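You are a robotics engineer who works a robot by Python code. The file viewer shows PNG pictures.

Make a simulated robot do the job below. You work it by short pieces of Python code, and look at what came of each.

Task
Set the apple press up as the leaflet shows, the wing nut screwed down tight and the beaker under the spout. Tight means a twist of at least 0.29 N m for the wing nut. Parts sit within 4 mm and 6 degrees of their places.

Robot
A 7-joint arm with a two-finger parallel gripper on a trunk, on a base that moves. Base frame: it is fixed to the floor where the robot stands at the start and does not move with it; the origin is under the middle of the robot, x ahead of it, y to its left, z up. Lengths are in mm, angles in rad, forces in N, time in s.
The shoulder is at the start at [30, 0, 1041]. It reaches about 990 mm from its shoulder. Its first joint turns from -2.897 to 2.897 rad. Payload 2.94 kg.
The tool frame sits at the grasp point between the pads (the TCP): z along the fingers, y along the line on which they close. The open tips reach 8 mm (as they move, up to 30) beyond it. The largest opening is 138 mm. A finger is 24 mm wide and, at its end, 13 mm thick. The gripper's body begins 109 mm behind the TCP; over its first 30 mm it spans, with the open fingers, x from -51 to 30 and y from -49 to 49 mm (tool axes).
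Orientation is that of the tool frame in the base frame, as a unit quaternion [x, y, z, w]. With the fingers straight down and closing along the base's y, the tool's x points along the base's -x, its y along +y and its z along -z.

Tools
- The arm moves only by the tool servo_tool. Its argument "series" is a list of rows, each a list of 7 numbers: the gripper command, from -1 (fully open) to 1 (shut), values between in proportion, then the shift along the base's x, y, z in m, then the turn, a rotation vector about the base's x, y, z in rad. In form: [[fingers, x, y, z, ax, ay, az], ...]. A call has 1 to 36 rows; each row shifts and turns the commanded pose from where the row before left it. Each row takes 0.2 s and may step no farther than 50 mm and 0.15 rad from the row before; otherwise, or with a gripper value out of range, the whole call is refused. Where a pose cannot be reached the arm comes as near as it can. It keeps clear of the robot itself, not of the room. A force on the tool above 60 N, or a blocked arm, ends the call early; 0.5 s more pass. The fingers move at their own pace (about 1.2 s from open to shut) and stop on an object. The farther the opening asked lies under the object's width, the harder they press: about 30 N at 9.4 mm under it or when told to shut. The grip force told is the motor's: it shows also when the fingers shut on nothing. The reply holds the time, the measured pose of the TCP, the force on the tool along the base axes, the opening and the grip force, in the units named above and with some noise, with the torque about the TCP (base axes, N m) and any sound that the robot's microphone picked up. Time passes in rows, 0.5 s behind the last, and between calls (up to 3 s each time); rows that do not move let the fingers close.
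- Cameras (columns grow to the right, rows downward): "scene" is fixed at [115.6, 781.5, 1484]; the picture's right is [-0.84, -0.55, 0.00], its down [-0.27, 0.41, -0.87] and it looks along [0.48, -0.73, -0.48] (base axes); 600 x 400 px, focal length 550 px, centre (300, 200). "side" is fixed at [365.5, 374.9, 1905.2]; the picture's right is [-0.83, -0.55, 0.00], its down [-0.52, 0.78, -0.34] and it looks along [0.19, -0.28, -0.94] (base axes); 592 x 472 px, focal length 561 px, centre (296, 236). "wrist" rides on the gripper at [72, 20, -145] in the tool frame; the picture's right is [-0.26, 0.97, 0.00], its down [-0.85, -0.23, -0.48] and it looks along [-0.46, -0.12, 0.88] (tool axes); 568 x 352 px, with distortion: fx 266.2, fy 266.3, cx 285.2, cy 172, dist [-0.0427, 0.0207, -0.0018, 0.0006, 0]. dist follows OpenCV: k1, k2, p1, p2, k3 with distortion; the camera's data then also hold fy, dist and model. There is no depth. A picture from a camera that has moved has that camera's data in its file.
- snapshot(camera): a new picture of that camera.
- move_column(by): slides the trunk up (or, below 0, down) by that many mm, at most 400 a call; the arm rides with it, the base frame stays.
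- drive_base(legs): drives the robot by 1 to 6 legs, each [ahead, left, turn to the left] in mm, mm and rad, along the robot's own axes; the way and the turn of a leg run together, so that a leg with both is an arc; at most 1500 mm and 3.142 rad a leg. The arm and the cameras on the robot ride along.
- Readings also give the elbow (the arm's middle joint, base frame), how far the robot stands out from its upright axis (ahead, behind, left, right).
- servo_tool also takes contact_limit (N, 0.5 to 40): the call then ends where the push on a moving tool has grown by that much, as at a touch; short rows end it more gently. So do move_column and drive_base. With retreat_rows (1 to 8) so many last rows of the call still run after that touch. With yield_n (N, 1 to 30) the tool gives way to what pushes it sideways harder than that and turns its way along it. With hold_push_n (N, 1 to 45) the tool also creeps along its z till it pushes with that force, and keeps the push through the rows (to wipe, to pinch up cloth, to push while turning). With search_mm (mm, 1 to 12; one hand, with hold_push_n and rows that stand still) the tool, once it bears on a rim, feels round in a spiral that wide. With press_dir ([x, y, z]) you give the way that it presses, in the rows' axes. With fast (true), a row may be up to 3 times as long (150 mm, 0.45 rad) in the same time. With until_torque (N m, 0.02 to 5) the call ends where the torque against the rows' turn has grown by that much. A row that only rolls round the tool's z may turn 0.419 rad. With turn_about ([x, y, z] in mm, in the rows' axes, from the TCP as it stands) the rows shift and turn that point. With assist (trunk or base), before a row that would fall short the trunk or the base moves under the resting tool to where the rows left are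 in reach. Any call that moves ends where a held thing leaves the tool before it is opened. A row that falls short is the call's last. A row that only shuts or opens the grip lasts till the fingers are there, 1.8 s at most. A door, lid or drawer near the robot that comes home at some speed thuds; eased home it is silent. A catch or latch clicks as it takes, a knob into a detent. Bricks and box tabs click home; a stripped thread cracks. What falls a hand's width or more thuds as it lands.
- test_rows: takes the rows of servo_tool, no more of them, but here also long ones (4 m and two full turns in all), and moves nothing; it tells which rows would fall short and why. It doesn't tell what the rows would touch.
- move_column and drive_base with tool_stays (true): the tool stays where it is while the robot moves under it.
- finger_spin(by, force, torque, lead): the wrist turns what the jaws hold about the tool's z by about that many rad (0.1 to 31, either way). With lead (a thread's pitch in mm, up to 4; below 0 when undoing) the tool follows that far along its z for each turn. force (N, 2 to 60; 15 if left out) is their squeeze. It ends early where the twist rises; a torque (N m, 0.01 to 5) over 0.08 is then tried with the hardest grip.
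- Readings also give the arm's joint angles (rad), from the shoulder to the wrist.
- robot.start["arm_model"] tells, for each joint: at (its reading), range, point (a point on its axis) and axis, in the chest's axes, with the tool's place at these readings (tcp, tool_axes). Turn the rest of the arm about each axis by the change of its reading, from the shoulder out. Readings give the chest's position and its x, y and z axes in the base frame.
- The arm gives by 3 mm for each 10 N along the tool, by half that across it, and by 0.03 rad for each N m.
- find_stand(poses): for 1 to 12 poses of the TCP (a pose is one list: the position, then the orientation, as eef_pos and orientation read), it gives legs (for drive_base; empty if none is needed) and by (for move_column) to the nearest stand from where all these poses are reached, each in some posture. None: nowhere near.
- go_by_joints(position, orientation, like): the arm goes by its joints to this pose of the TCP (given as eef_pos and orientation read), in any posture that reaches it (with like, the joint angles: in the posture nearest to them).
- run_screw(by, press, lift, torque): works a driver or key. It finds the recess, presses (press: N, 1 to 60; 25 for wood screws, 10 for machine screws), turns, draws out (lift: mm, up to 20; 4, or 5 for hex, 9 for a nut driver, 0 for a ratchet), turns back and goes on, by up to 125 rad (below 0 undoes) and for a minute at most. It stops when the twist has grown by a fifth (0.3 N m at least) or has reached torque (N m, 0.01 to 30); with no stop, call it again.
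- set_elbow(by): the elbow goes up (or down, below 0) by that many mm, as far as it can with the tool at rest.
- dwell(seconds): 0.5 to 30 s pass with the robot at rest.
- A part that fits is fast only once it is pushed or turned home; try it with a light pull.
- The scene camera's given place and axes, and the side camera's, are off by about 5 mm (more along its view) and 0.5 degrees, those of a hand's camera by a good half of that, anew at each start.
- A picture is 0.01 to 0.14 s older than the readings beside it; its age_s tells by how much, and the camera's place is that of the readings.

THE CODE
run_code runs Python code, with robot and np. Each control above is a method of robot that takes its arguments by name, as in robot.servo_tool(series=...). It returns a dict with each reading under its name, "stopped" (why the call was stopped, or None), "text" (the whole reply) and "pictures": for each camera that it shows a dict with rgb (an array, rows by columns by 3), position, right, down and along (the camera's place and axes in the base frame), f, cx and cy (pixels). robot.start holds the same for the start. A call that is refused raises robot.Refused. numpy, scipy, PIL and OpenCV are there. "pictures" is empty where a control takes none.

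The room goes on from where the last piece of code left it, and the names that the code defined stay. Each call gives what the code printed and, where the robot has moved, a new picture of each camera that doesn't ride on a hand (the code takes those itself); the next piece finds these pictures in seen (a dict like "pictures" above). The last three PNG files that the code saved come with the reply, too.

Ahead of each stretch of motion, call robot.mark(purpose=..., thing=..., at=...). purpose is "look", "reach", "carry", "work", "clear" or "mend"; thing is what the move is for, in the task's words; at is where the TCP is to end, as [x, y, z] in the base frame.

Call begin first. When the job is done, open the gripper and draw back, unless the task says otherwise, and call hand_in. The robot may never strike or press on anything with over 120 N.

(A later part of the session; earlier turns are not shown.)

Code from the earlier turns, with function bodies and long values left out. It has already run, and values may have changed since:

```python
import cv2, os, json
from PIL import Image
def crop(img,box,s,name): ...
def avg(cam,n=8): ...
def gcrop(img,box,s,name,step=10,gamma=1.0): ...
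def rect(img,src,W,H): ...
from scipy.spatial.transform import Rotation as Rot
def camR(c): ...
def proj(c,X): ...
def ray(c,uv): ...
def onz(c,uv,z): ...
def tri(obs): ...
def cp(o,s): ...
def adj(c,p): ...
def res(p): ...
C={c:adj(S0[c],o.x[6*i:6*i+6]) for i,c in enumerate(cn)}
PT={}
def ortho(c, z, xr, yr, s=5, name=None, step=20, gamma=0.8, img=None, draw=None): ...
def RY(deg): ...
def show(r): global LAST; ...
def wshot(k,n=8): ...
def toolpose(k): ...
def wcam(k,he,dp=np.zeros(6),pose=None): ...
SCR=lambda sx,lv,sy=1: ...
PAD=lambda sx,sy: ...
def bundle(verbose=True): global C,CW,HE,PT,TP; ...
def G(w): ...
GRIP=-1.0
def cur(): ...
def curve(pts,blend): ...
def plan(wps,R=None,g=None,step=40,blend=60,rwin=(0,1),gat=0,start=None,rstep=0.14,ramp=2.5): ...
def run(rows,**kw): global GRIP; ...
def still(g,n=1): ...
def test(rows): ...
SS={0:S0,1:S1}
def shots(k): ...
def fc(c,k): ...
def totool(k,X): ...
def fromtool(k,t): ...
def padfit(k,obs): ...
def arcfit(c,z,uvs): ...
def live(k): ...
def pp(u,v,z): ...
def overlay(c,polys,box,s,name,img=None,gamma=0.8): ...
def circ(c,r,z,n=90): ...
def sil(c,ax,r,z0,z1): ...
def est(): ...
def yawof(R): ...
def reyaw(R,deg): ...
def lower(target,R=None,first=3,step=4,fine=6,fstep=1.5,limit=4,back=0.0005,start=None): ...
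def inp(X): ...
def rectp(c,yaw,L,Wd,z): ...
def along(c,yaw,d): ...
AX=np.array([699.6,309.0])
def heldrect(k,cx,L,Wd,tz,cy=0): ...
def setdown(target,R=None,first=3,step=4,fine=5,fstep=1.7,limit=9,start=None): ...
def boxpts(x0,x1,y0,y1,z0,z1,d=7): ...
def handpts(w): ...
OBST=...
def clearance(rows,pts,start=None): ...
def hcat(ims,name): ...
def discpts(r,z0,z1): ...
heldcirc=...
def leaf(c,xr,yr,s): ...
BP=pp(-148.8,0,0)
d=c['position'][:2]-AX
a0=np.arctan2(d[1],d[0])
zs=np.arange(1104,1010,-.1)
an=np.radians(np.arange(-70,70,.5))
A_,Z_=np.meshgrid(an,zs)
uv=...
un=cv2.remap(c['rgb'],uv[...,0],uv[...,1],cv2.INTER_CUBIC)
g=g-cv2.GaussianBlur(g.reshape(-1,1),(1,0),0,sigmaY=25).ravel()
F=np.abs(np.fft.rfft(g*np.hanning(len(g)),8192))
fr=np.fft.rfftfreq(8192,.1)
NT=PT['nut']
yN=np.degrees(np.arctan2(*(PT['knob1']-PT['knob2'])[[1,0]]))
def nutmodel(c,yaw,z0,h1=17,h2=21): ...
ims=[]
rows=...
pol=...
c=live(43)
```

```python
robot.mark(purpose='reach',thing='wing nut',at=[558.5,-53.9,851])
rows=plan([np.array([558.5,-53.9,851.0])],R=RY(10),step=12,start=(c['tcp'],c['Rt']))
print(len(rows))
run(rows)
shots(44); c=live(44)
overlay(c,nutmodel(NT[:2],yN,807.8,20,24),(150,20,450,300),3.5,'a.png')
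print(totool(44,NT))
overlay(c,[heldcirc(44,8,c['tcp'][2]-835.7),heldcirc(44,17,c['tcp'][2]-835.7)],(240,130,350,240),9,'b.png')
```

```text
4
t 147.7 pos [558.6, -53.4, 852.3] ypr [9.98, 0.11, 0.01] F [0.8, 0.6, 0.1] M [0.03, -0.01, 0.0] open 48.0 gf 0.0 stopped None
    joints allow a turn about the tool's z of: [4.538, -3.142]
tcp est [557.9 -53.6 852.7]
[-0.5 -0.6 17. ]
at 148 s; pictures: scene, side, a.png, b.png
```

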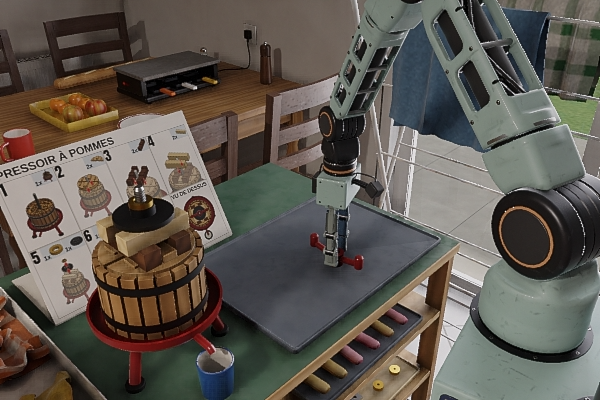

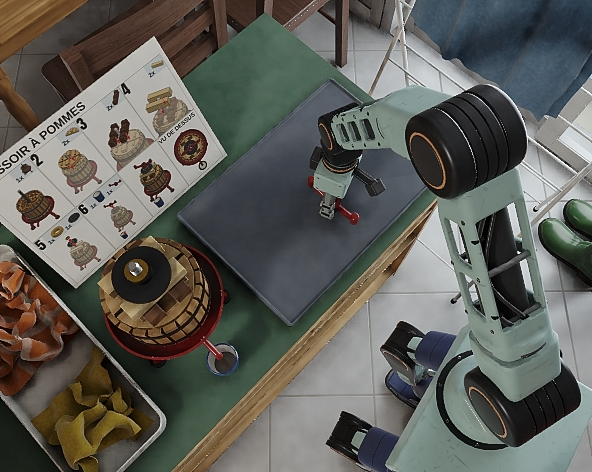

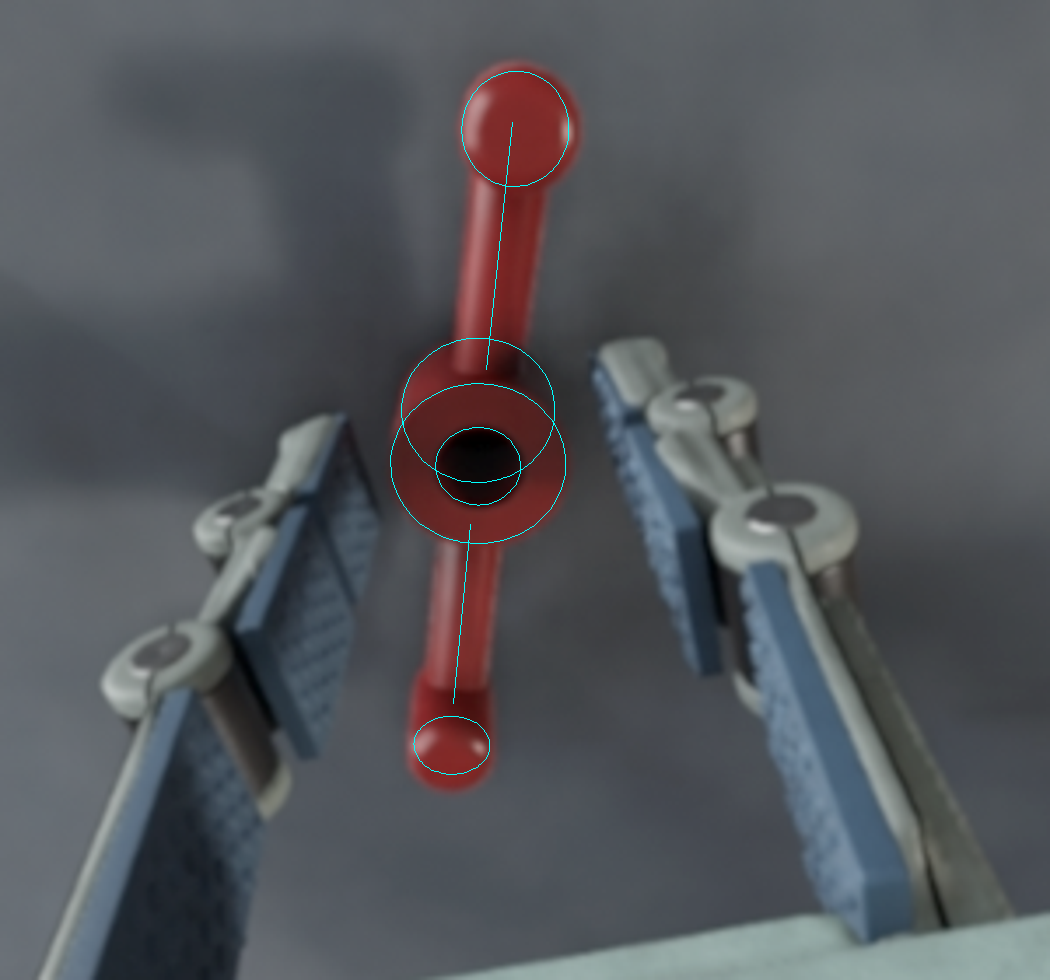

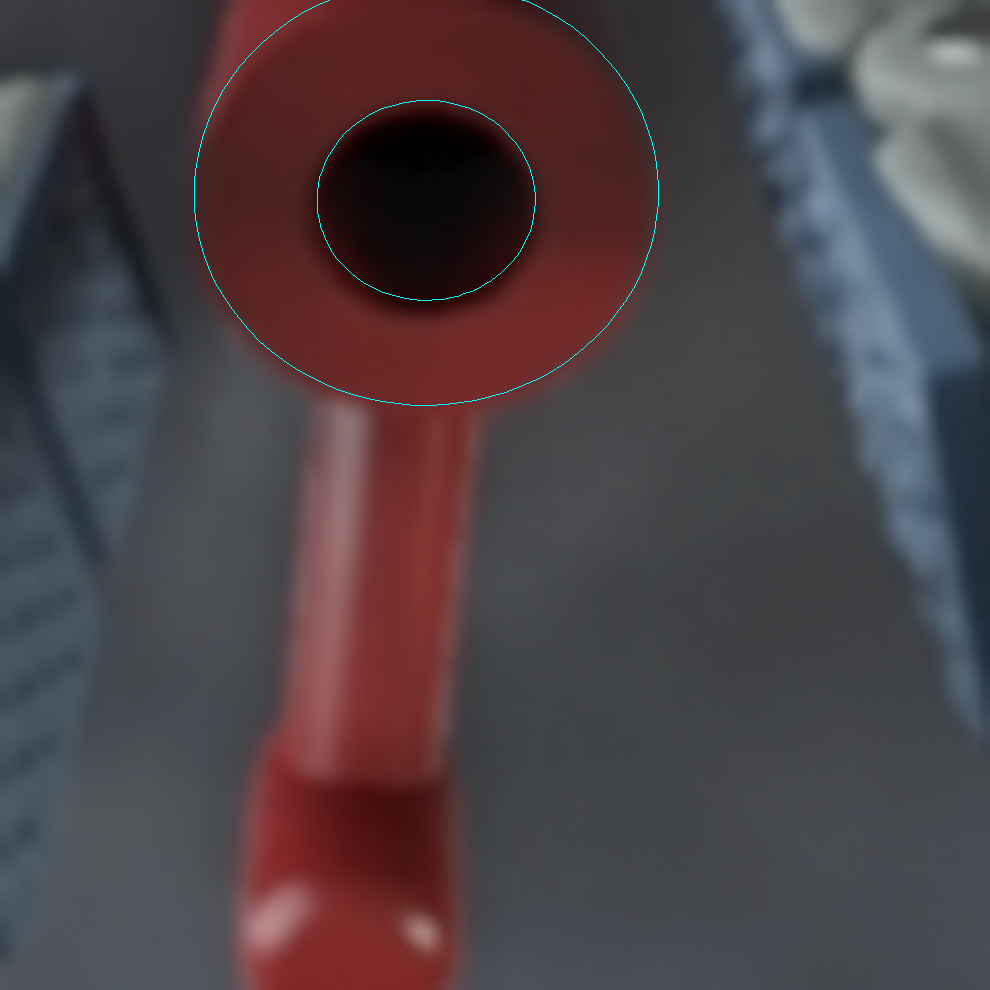

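```python
run([[G(39),0.0008,0.0,-0.0018,0,0,0]]+still(G(39))+still(G(24)))
shots(45); c=live(45)
overlay(c,[heldcirc(45,8,c['tcp'][2]-835.7),heldcirc(45,17,c['tcp'][2]-835.7)],(230,90,350,210),8,'b.png')
overlay(c,nutmodel(NT[:2],yN,807.8,20,24),(150,20,450,300),3.5,'a.png')
```

```text
t 148.6 pos [558.4, -52.5, 851.6] ypr [9.98, 0.12, -0.1] F [0.0, -1.1, 0.5] M [-0.04, 0.0, -0.03] open 33.9 gf 27.8 stopped None
    mean force: [-0.24, -0.27, 0.38] | joints allow a turn about the tool's z of: [4.538, -3.142]
tcp est [558.3 -53.  851.1]
at 149 s; pictures: scene, side, b.png, a.png
```

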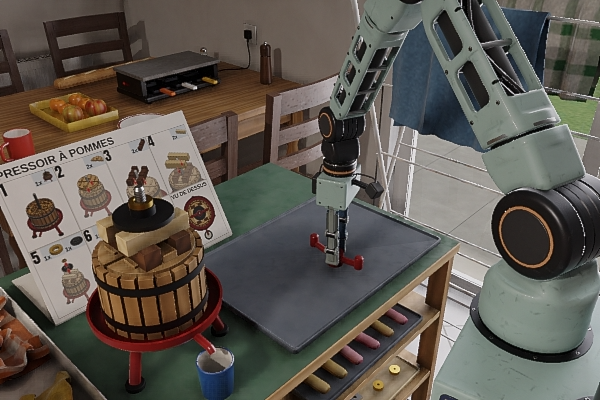

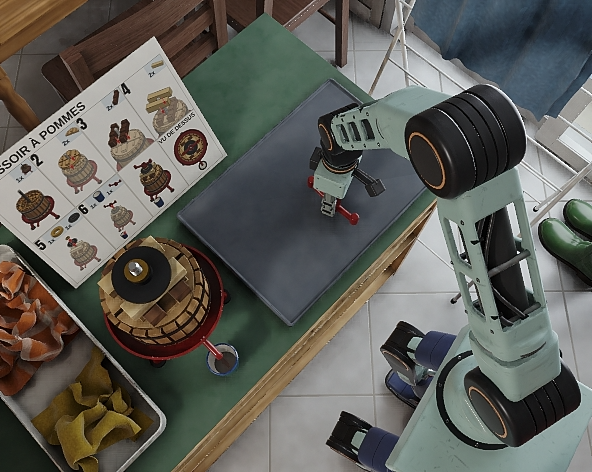

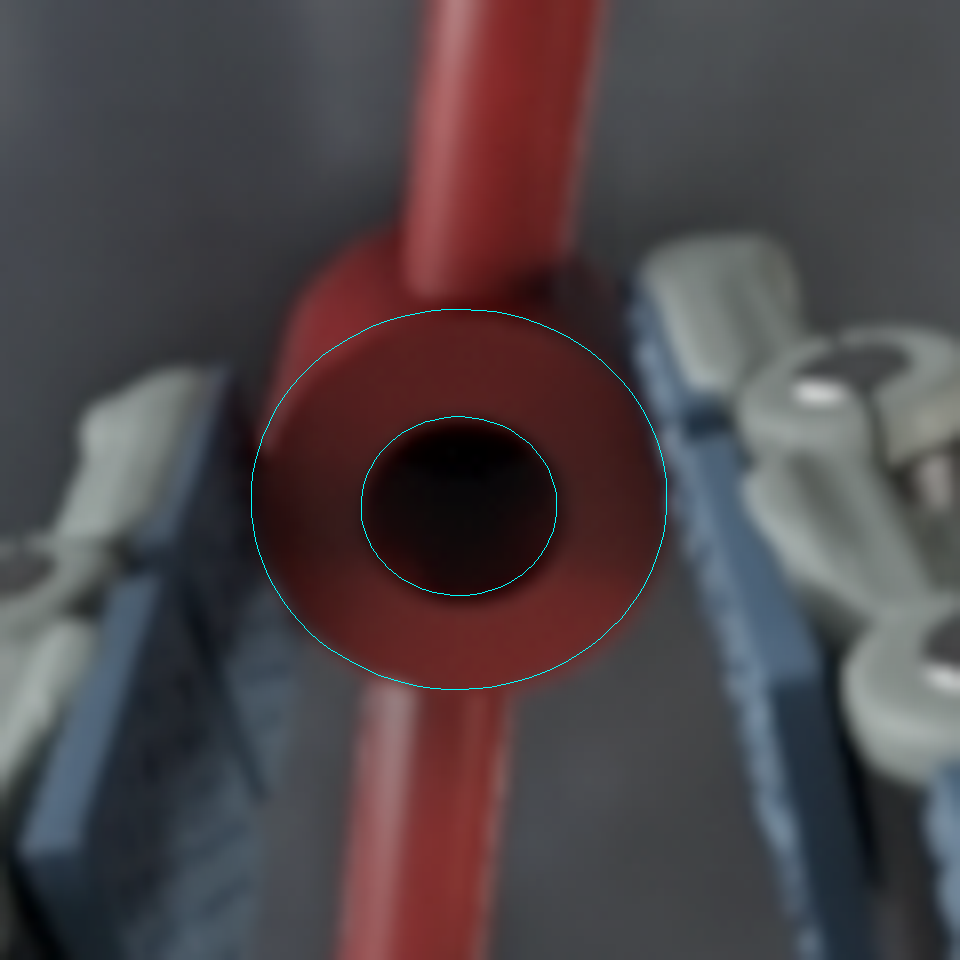

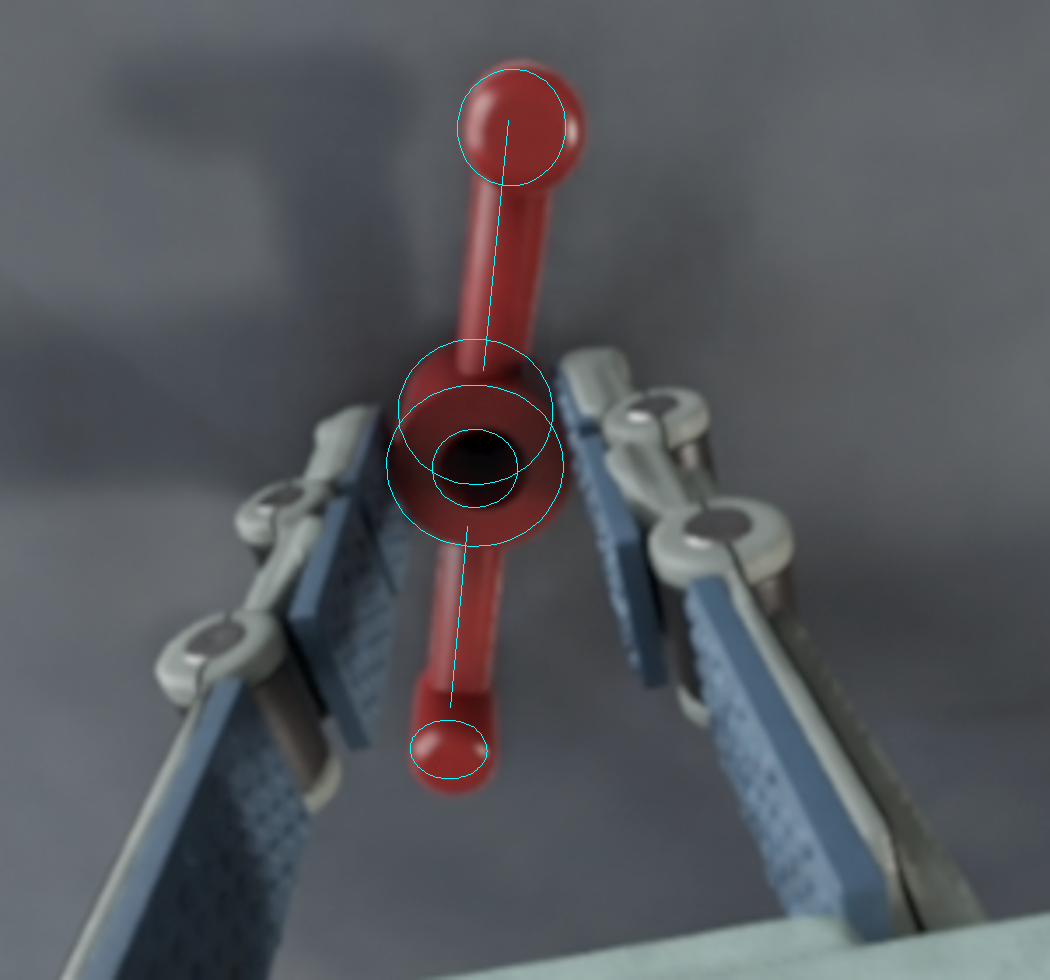

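```python
OBST.pop('nut',None)
p0,Ra=c['tcp'],c['Rt']
goal=np.array([AX[0],AX[1],1165.])
rv=np.array([0,0,np.radians(182-yawof(Ra))])
wps=[p0+[0,0,70],np.array([600,70,1130.]),np.array([680,255,1185.]),goal]
rows=plan(wps,R=rv,step=38,blend=70,rwin=(0.04,1.0),start=(p0,Ra),rstep=.148)
print(len(rows)); t=test(rows)
pts=np.vstack([handpts(34),boxpts(-18,18,-18,18,15,44),np.array([Rot.from_euler('z',20,degrees=True).apply(q) for q in boxpts(-70,70,-10,10,-2,32)]),np.array([Rot.from_euler('z',-20,degrees=True).apply(q) for q in boxpts(-70,70,-10,10,-2,32)])])
clearance(rows,pts,(p0,Ra))
P=p0+np.cumsum(np.array(rows)[:,1:4],0)*1000; print(np.c_[P,10+np.degrees(np.cumsum(np.array(rows)[:,6]))].round(0))
```

```text
24
24 rows: every row is in reach
{'pan': (158.8, 8), 'basket': (108.9, 23), 'dark': (84.9, 23), 'spindle': (12.0, 23), 'light': (62.9, 23), 'iron': (42.9, 23), 'spout': (252.4, 23)}
[[ 558.  -53.  858.   10.]
 [ 559.  -52.  876.   11.]
 [ 560.  -49.  902.   19.]
 [ 562.  -42.  927.   27.]
 [ 565.  -33.  951.   35.]
 [ 569.  -22.  974.   43.]
 [ 573.   -9.  997.   52.]
 [ 578.    5. 1019.   60.]
 [ 582.   18. 1041.   68.]
 [ 587.   31. 1063.   76.]
 [ 591.   44. 1085.   84.]
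 [ 597.   60. 1105.   92.]
 [ 605.   79. 1121.  101.]
 [ 613.   99. 1135.  109.]
 [ 622.  122. 1145.  117.]
 [ 632.  145. 1152.  125.]
 [ 642.  168. 1159.  133.]
 [ 652.  191. 1166.  141.]
 [ 662.  214. 1172.  150.]
 [ 672.  238. 1175.  158.]
 [ 682.  262. 1176.  166.]
 [ 691.  286. 1172.  174.]
 [ 697.  303. 1167.  180.]
 [ 700.  309. 1165.  182.]]
at 149 s; pictures: scene, side
```

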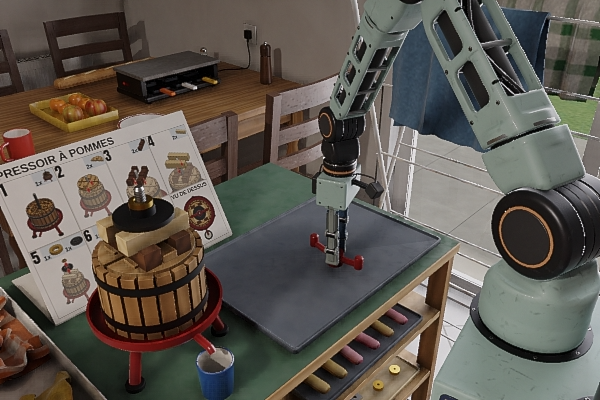

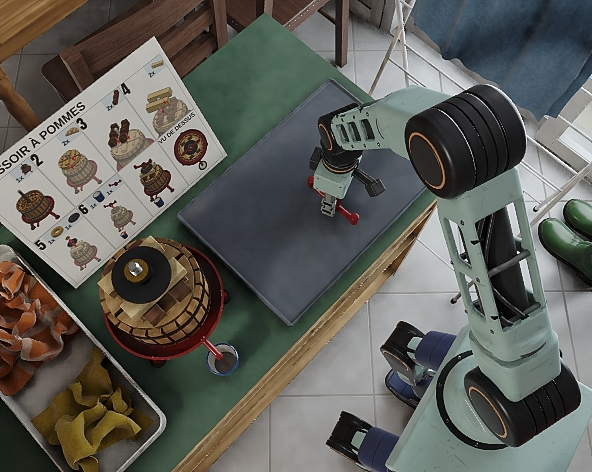

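```python
robot.mark(purpose='carry',thing='wing nut',at=[float(AX[0]),float(AX[1]),1148.])
r=run(rows); print(r['text'])
shots(46); c=live(46)
sp=[circ(AX,5,1108),circ(AX,8,1103),circ(AX,8,1087),circ(AX,19,1087),circ(AX,45,1066)]
overlay(c,[heldcirc(46,8,15.4),heldcirc(46,17,15.4),heldcirc(46,17,43.4)]+sp,(190,40,400,240),5,'a.png')
cs=fc('scene',46)
overlay(cs,[heldcirc(46,17,43.4)]+sp,(100,135,180,225),11,'b.png')
cd=fc('side',46)
overlay(cd,[heldcirc(46,17,43.4)]+sp,(80,220,180,320),9,'c.png')
```

```text
t 153.9 pos [699.2, 308.2, 1164.0] ypr [-178.17, -0.12, 0.23] F [-0.2, -0.1, -2.9] M [0.04, 0.01, 0.04] open 33.9 gf 27.8 stopped None
    joints allow a turn about the tool's z of: [6.109, -0.349]
time: 153.9
eef_pos: [699.2, 308.2, 1164.0]
orientation: [1.0, 0.016, -0.001, 0.002]
force: [-0.2, -0.1, -2.9]
moment: [0.04, 0.01, 0.04]
opening: 33.9
gripper_force: 27.8
joint angles: [0.126, 0.6, 0.663, 1.161, -0.361, 1.494, -2.693]
elbow: [380.9, 156.8, 1433.9]
joints allow a turn about the tool's z of: [6.109, -0.349]
trunk travel left (down, up): [-371.0, 83.0]
robot x, y, heading: [121.6, 164.4, 0.004]
stands out: [672.0, 283.0, 283.0, 283.0]
chest position: [125.0, 165.1, 1151.7]
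chest axes: [[1.0, 0.0026, -0.0001], [-0.0026, 1.0, 0.0], [0.0001, 0.0, 1.0]]
tcp est [ 699.5  308.9 1164.7]
at 154 s; pictures: scene, side, a.png, b.png, c.png
```

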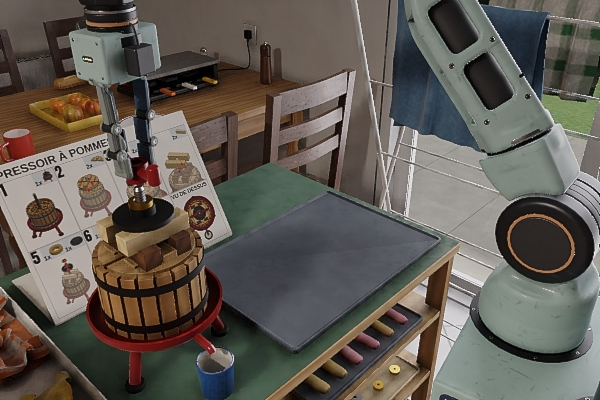

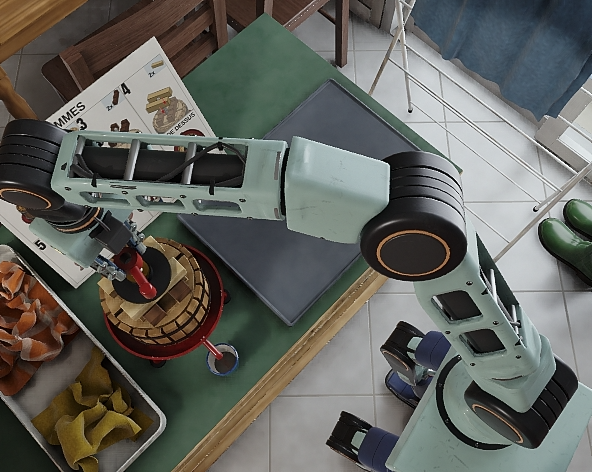

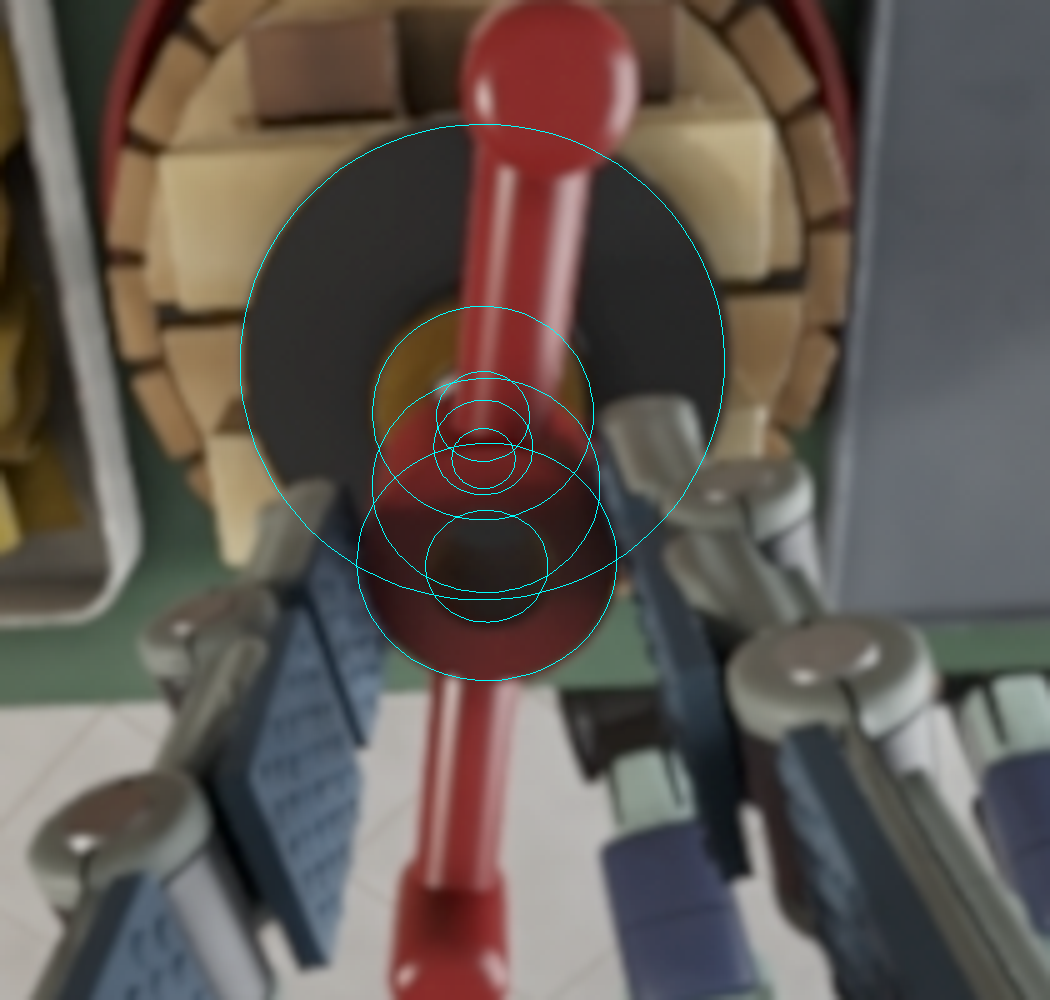

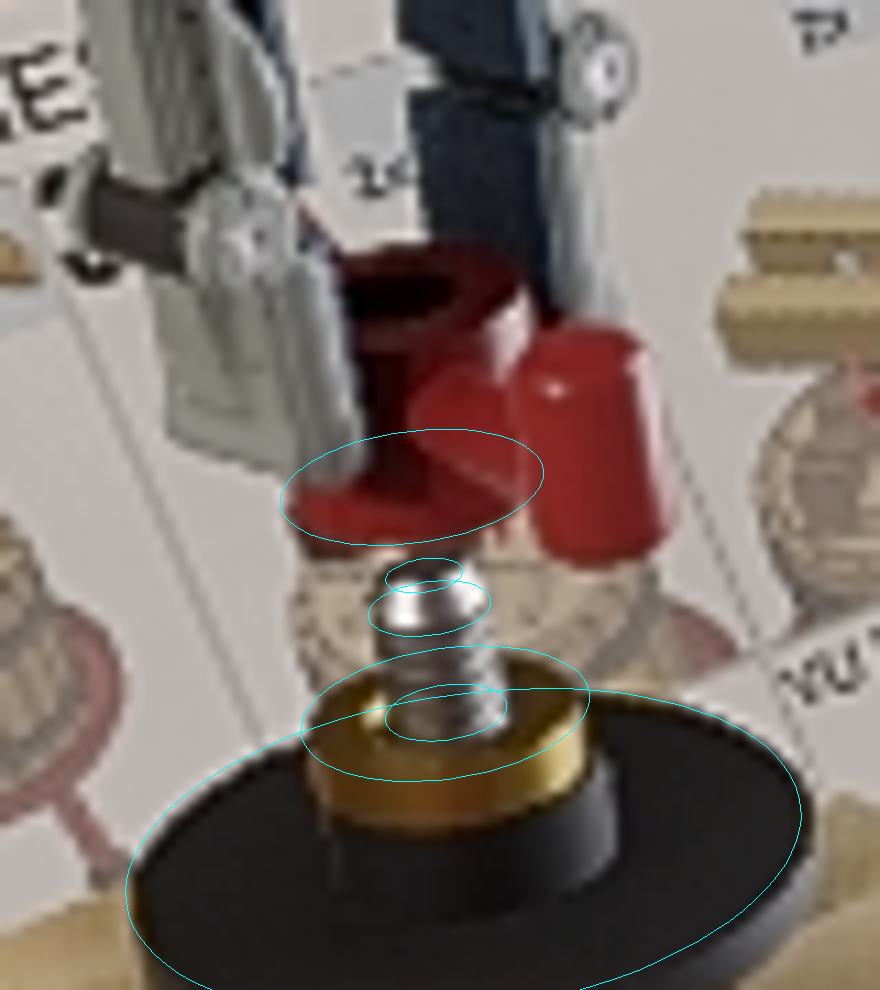

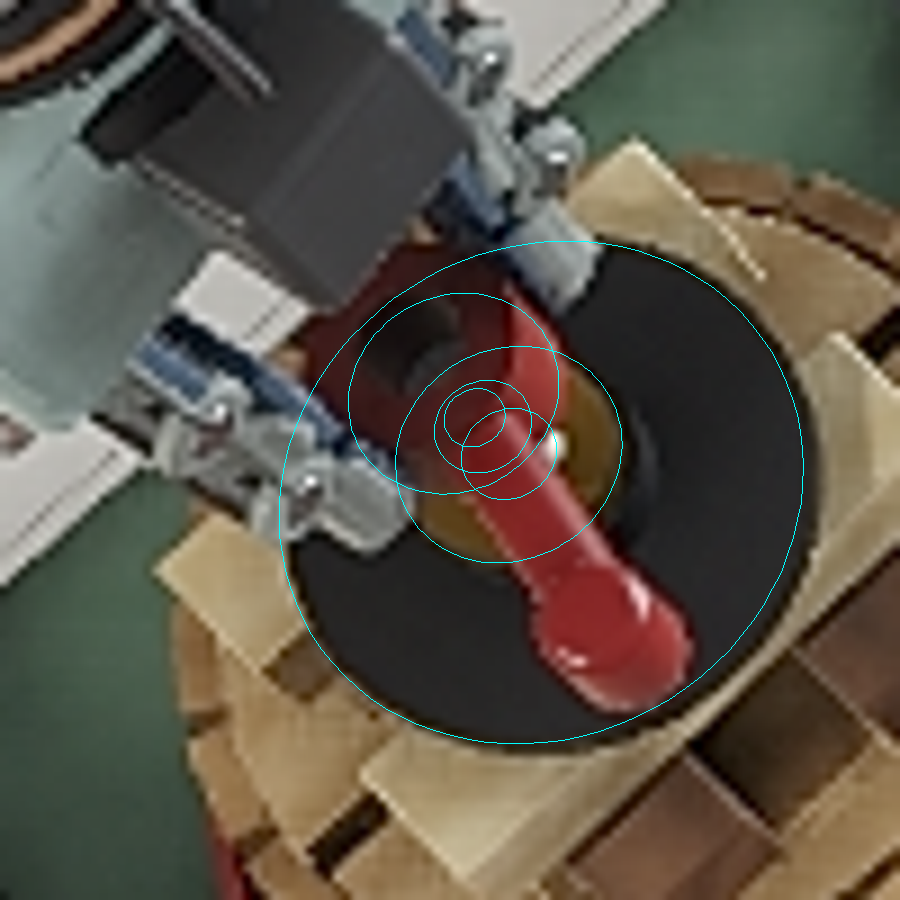

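```python
r=setdown([AX[0],AX[1],1141.5],R=RY(182),first=3,step=4,fine=9,fstep=1.2,limit=5,start=(c['tcp'],c['Rt']))
def view(k,dz=0):
    shots(k); c=live(k)
    overlay(c,[heldcirc(k,8,15.4+dz),heldcirc(k,17,15.4+dz)]+sp[3:],(190,40,400,240),4,'a.png')
    cs=fc('scene',k)
    overlay(cs,[heldcirc(k,17,43.4+dz)]+sp[2:4],(95,135,185,225),10,'b.png')
    return c
c=view(47)
```

```text
t 156.8 pos [701.1, 308.8, 1142.6] ypr [-178.28, 0.0, -0.23] F [2.9, 0.4, -1.7] M [0.06, -0.05, 0.0] open 33.9 gf 27.6 stopped None
    mean force: [2.58, 1.29, -2.05] | joints allow a turn about the tool's z of: [6.109, -0.349]
tcp est [ 700.8  309.3 1142.7]
at 157 s; pictures: scene, side, a.png, b.png
```

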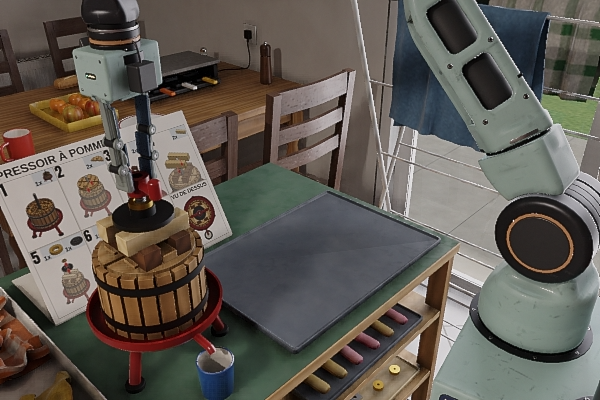

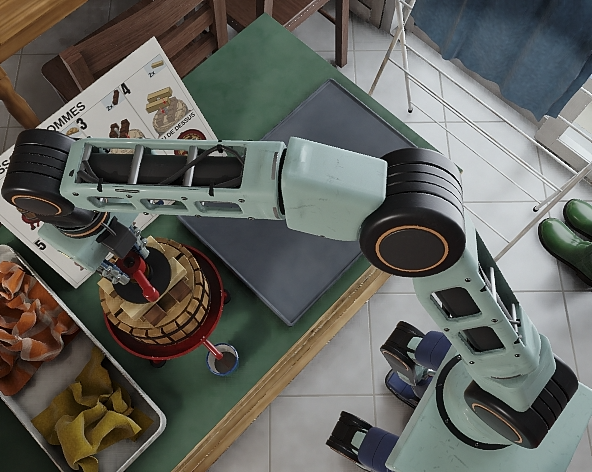

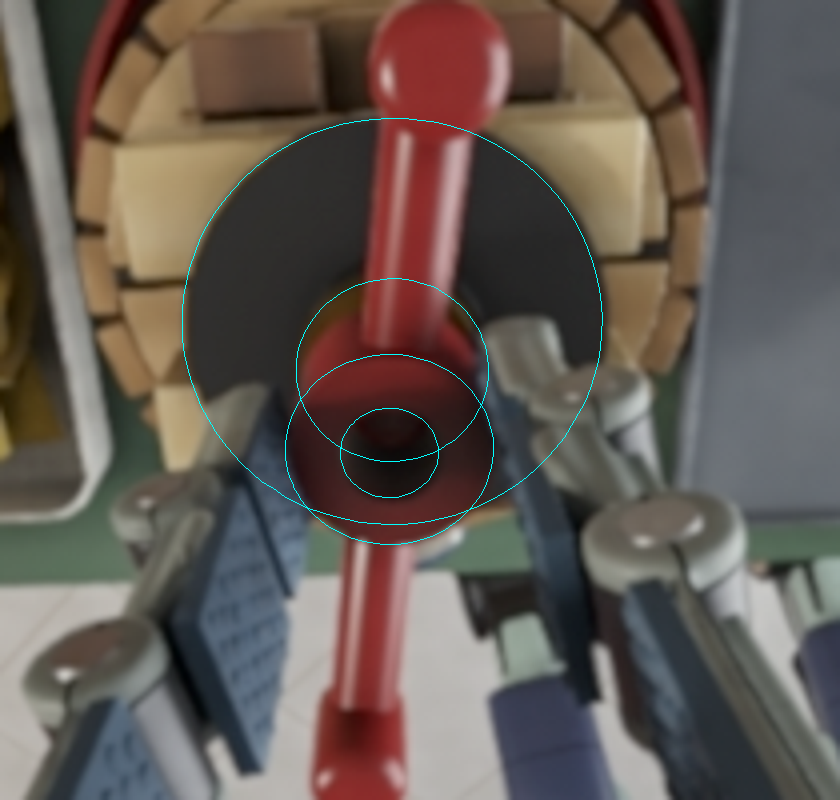

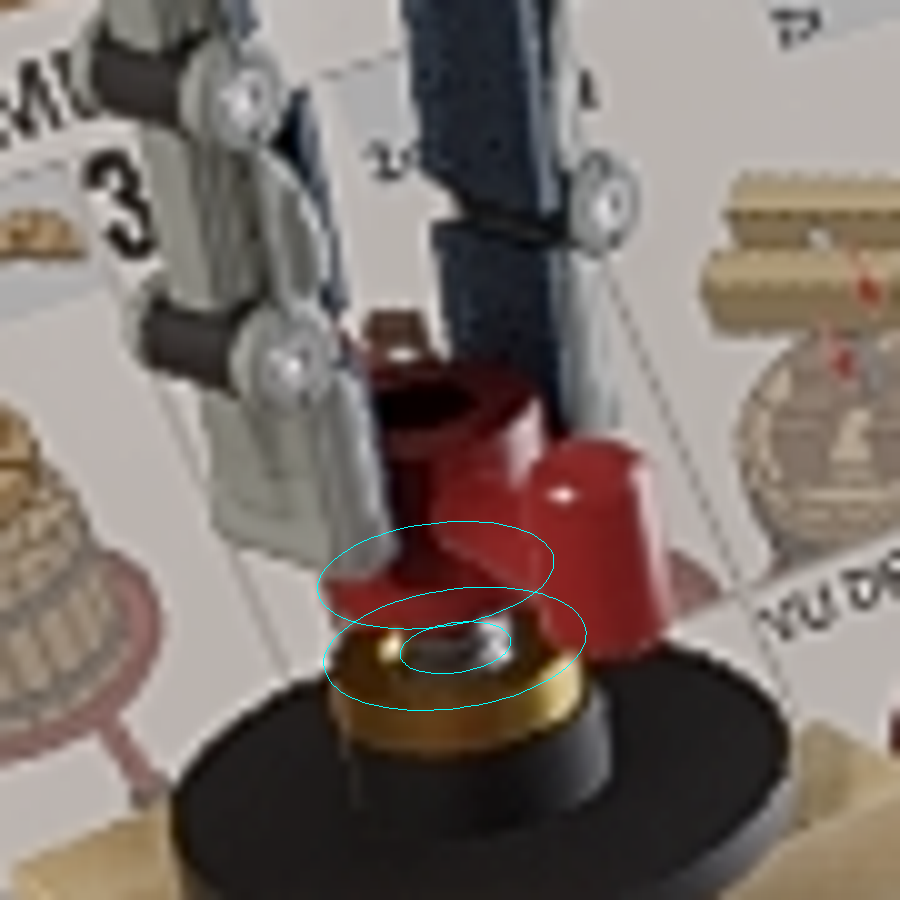

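```python
rows=[[GRIP,0.0004,0.0002,-0.001,0,0,0]]+[[GRIP,0,0,-0.001,0,0,0]]*8
r=run(rows,contact_limit=4)
c=view(48)
```

```text
t 157.9 pos [701.2, 308.8, 1142.6] ypr [-178.17, -0.23, -0.12] F [-0.7, 0.7, -2.2] M [0.01, -0.02, 0.0] open 33.9 gf 27.8 stopped stopped in row 3: the force on the tool changed by as much as was asked; the commanded pose now lies on the row's line, as far along as the tool got
    joints allow a turn about the tool's z of: [6.109, -0.349] | stopped in row 3: the force on the tool changed by as much as was asked; the commanded pose now lies on the row's line, as far along as the tool got
tcp est [ 700.8  309.  1142.6]
at 158 s; pictures: scene, side, a.png, b.png
```

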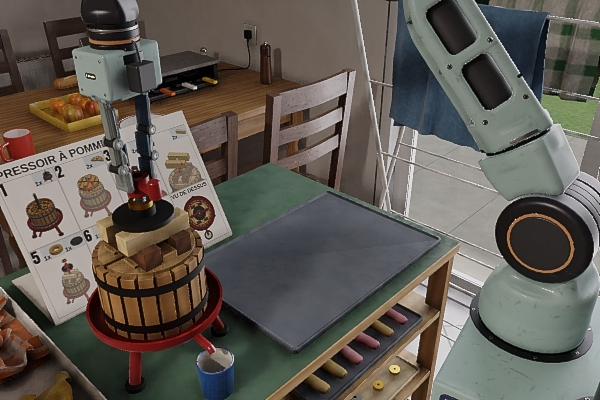

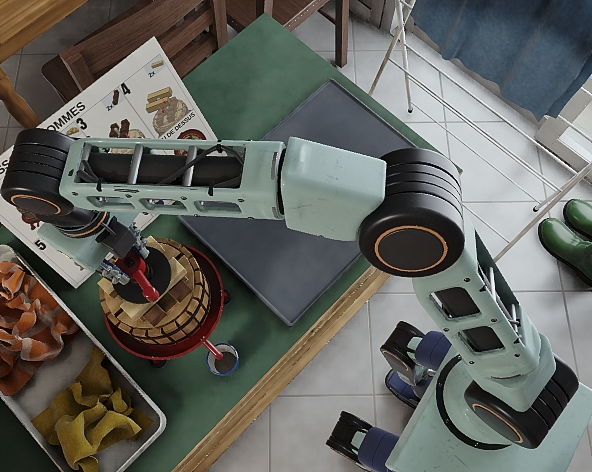

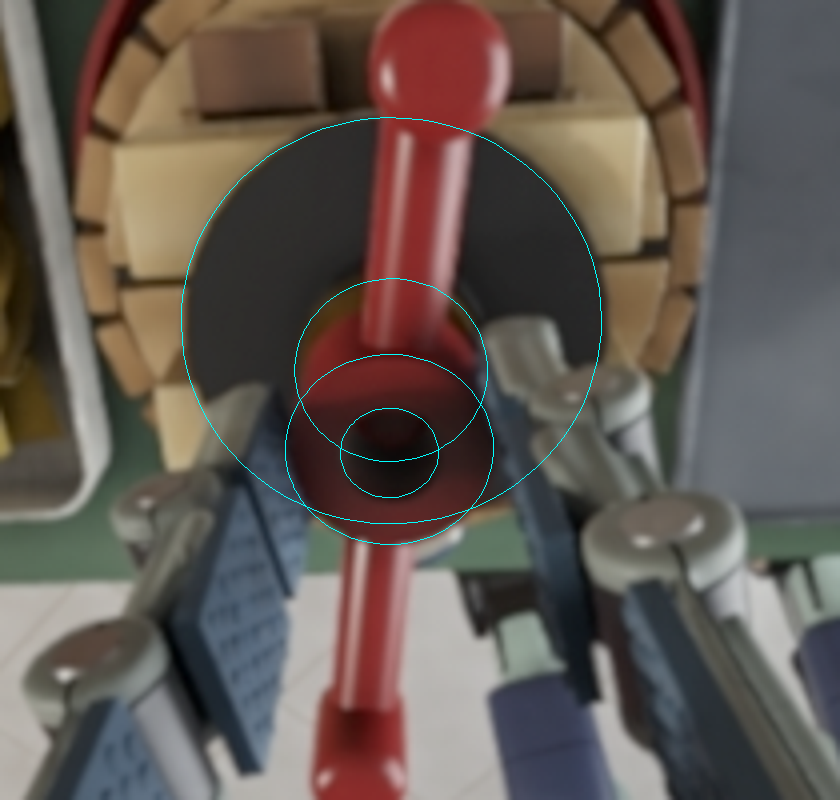

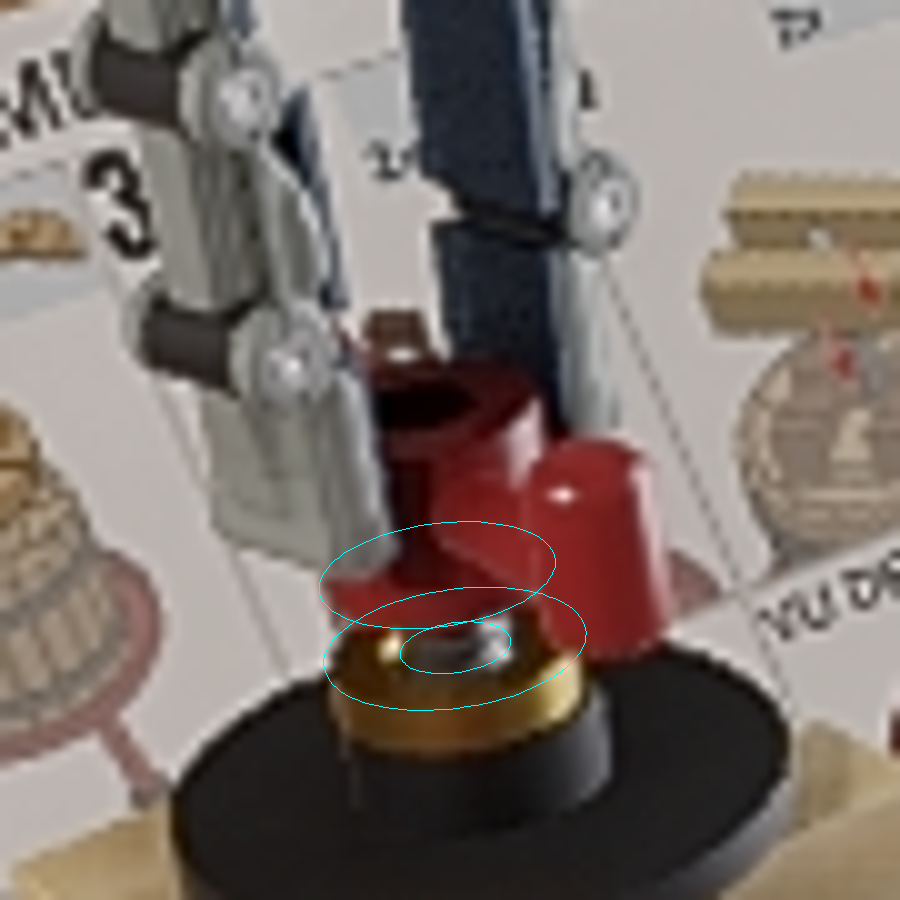

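```python
robot.mark(purpose='work',thing='wing nut',at=[700.5,309.0,1130.])
def roll(deg,step=0.36,g=None,ramp=2):
    tot=np.radians(deg)
    for n in range(1,60):
        k=np.arange(n)+.5; v=np.minimum(1,np.minimum(k,n-k)/ramp+.15); d=v/v.sum()*tot
        if abs(d).max()<=step: break
    return [[float(GRIP if g is None else g),0,0,0,0,0,float(a)] for a in d]
rows=roll(-150,0.3); print(len(rows)); test(roll(-345,0.3))
r=run(rows,hold_push_n=3,until_torque=0.25); print(r['text'])
c=view(49)
```

```text
11
22 rows: every row is in reach
t 160.5 pos [699.2, 309.3, 1141.7] ypr [31.69, 0.14, -0.08] F [-1.8, -1.2, 0.6] M [-0.03, 0.0, 0.03] open 33.9 gf 27.8 stopped None
    joints allow a turn about the tool's z of: [3.491, -2.967]
time: 160.5
eef_pos: [699.2, 309.3, 1141.7]
orientation: [-0.273, 0.962, -0.001, -0.001]
force: [-1.8, -1.2, 0.6]
moment: [-0.03, 0.0, 0.03]
opening: 33.9
gripper_force: 27.8
joint angles: [-0.166, 0.539, 0.148, 1.218, -0.08, 1.389, -0.244]
elbow: [364.4, 204.0, 1441.9]
joints allow a turn about the tool's z of: [3.491, -2.967]
trunk travel left (down, up): [-371.0, 83.0]
robot x, y, heading: [121.6, 164.4, 0.004]
stands out: [627.0, 283.0, 283.0, 283.0]
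chest position: [124.7, 165.0, 1151.7]
chest axes: [[1.0, 0.0025, 0.0002], [-0.0025, 1.0, 0.0002], [-0.0002, -0.0002, 1.0]]
tcp est [ 699.4  308.3 1141.1]
at 161 s; pictures: scene, side, a.png, b.png
```

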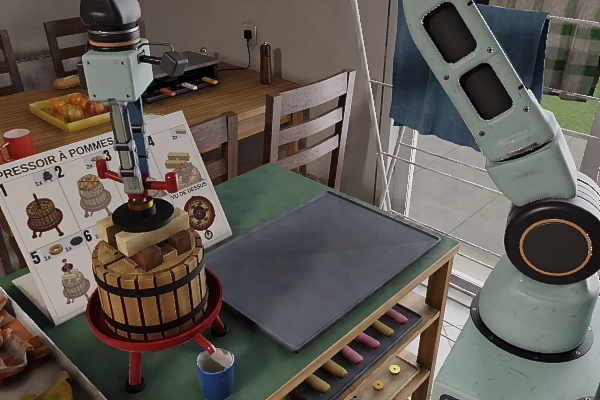

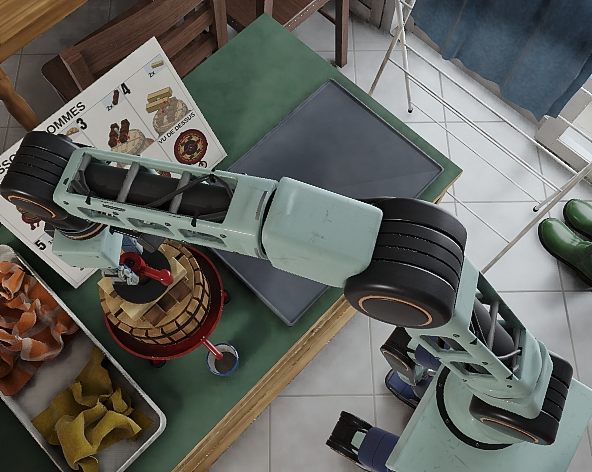

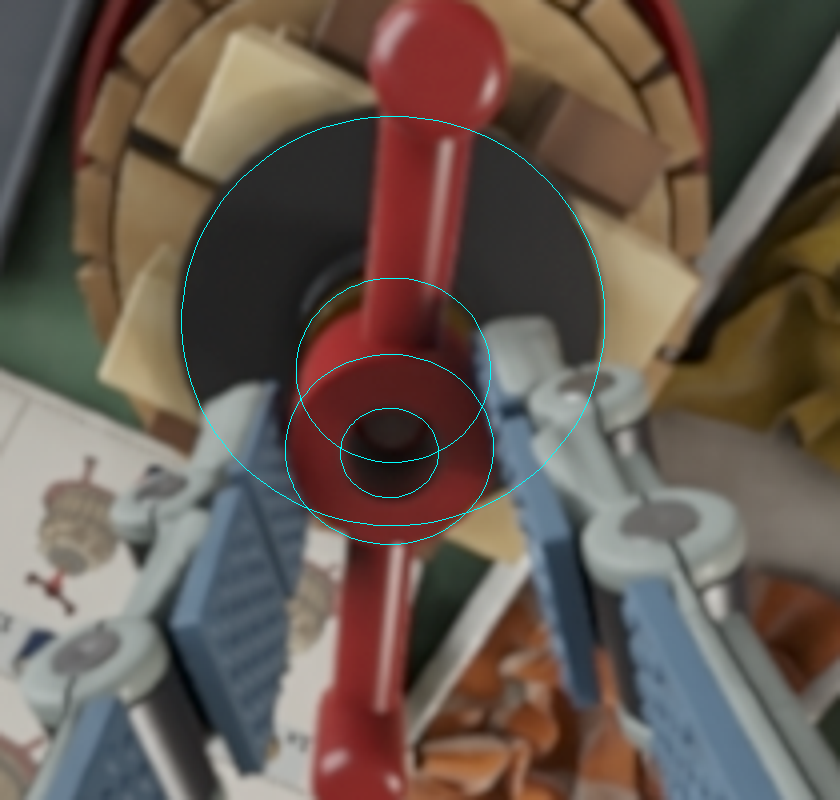

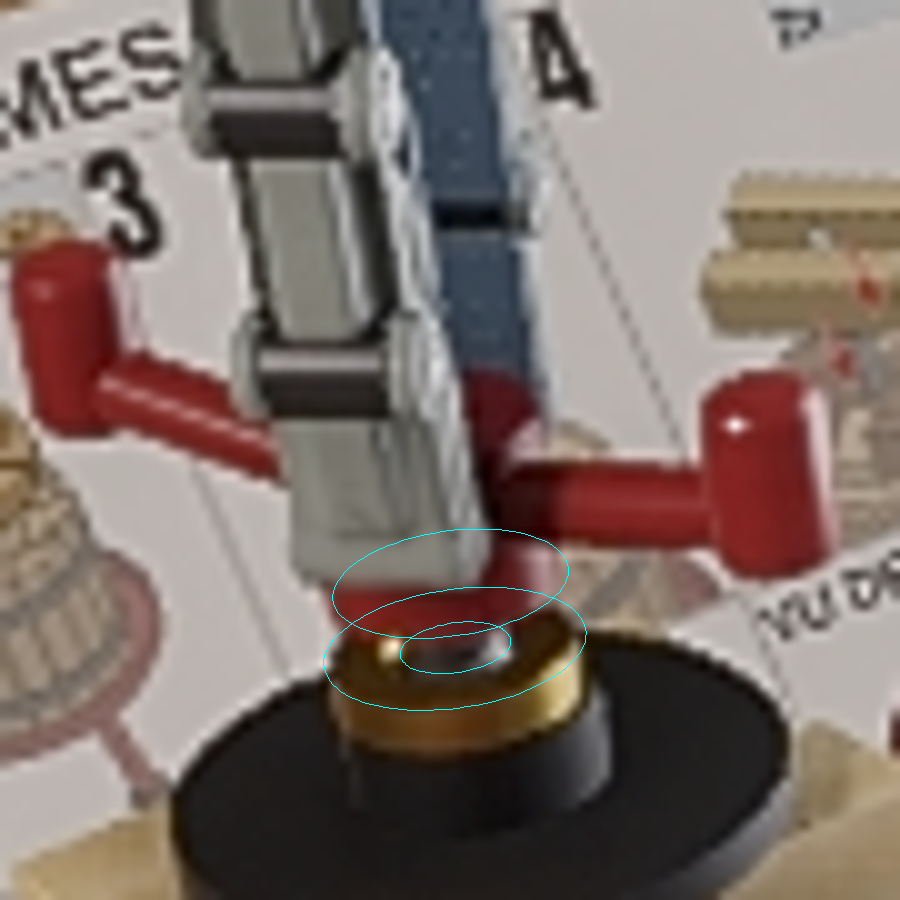

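```python
rows=roll(-192,0.36); print(len(rows))
r=run(rows,hold_push_n=3,until_torque=0.25); print(r['joint angles'] if 'joint angles' in r else r['text'])
c=view(50)
```

```text
11
t 163.1 pos [699.6, 310.2, 1139.0] ypr [-159.96, 0.27, -0.19] F [1.2, 0.9, -0.6] M [0.03, -0.08, 0.04] open 33.9 gf 27.7 stopped None
    joints allow a turn about the tool's z of: [0.175, -6.283]
[-0.552, 0.574, -0.487, 1.225, 0.265, 1.4, 2.883]
tcp est [ 700.   309.5 1138.4]
at 163 s; pictures: scene, side, a.png, b.png
```

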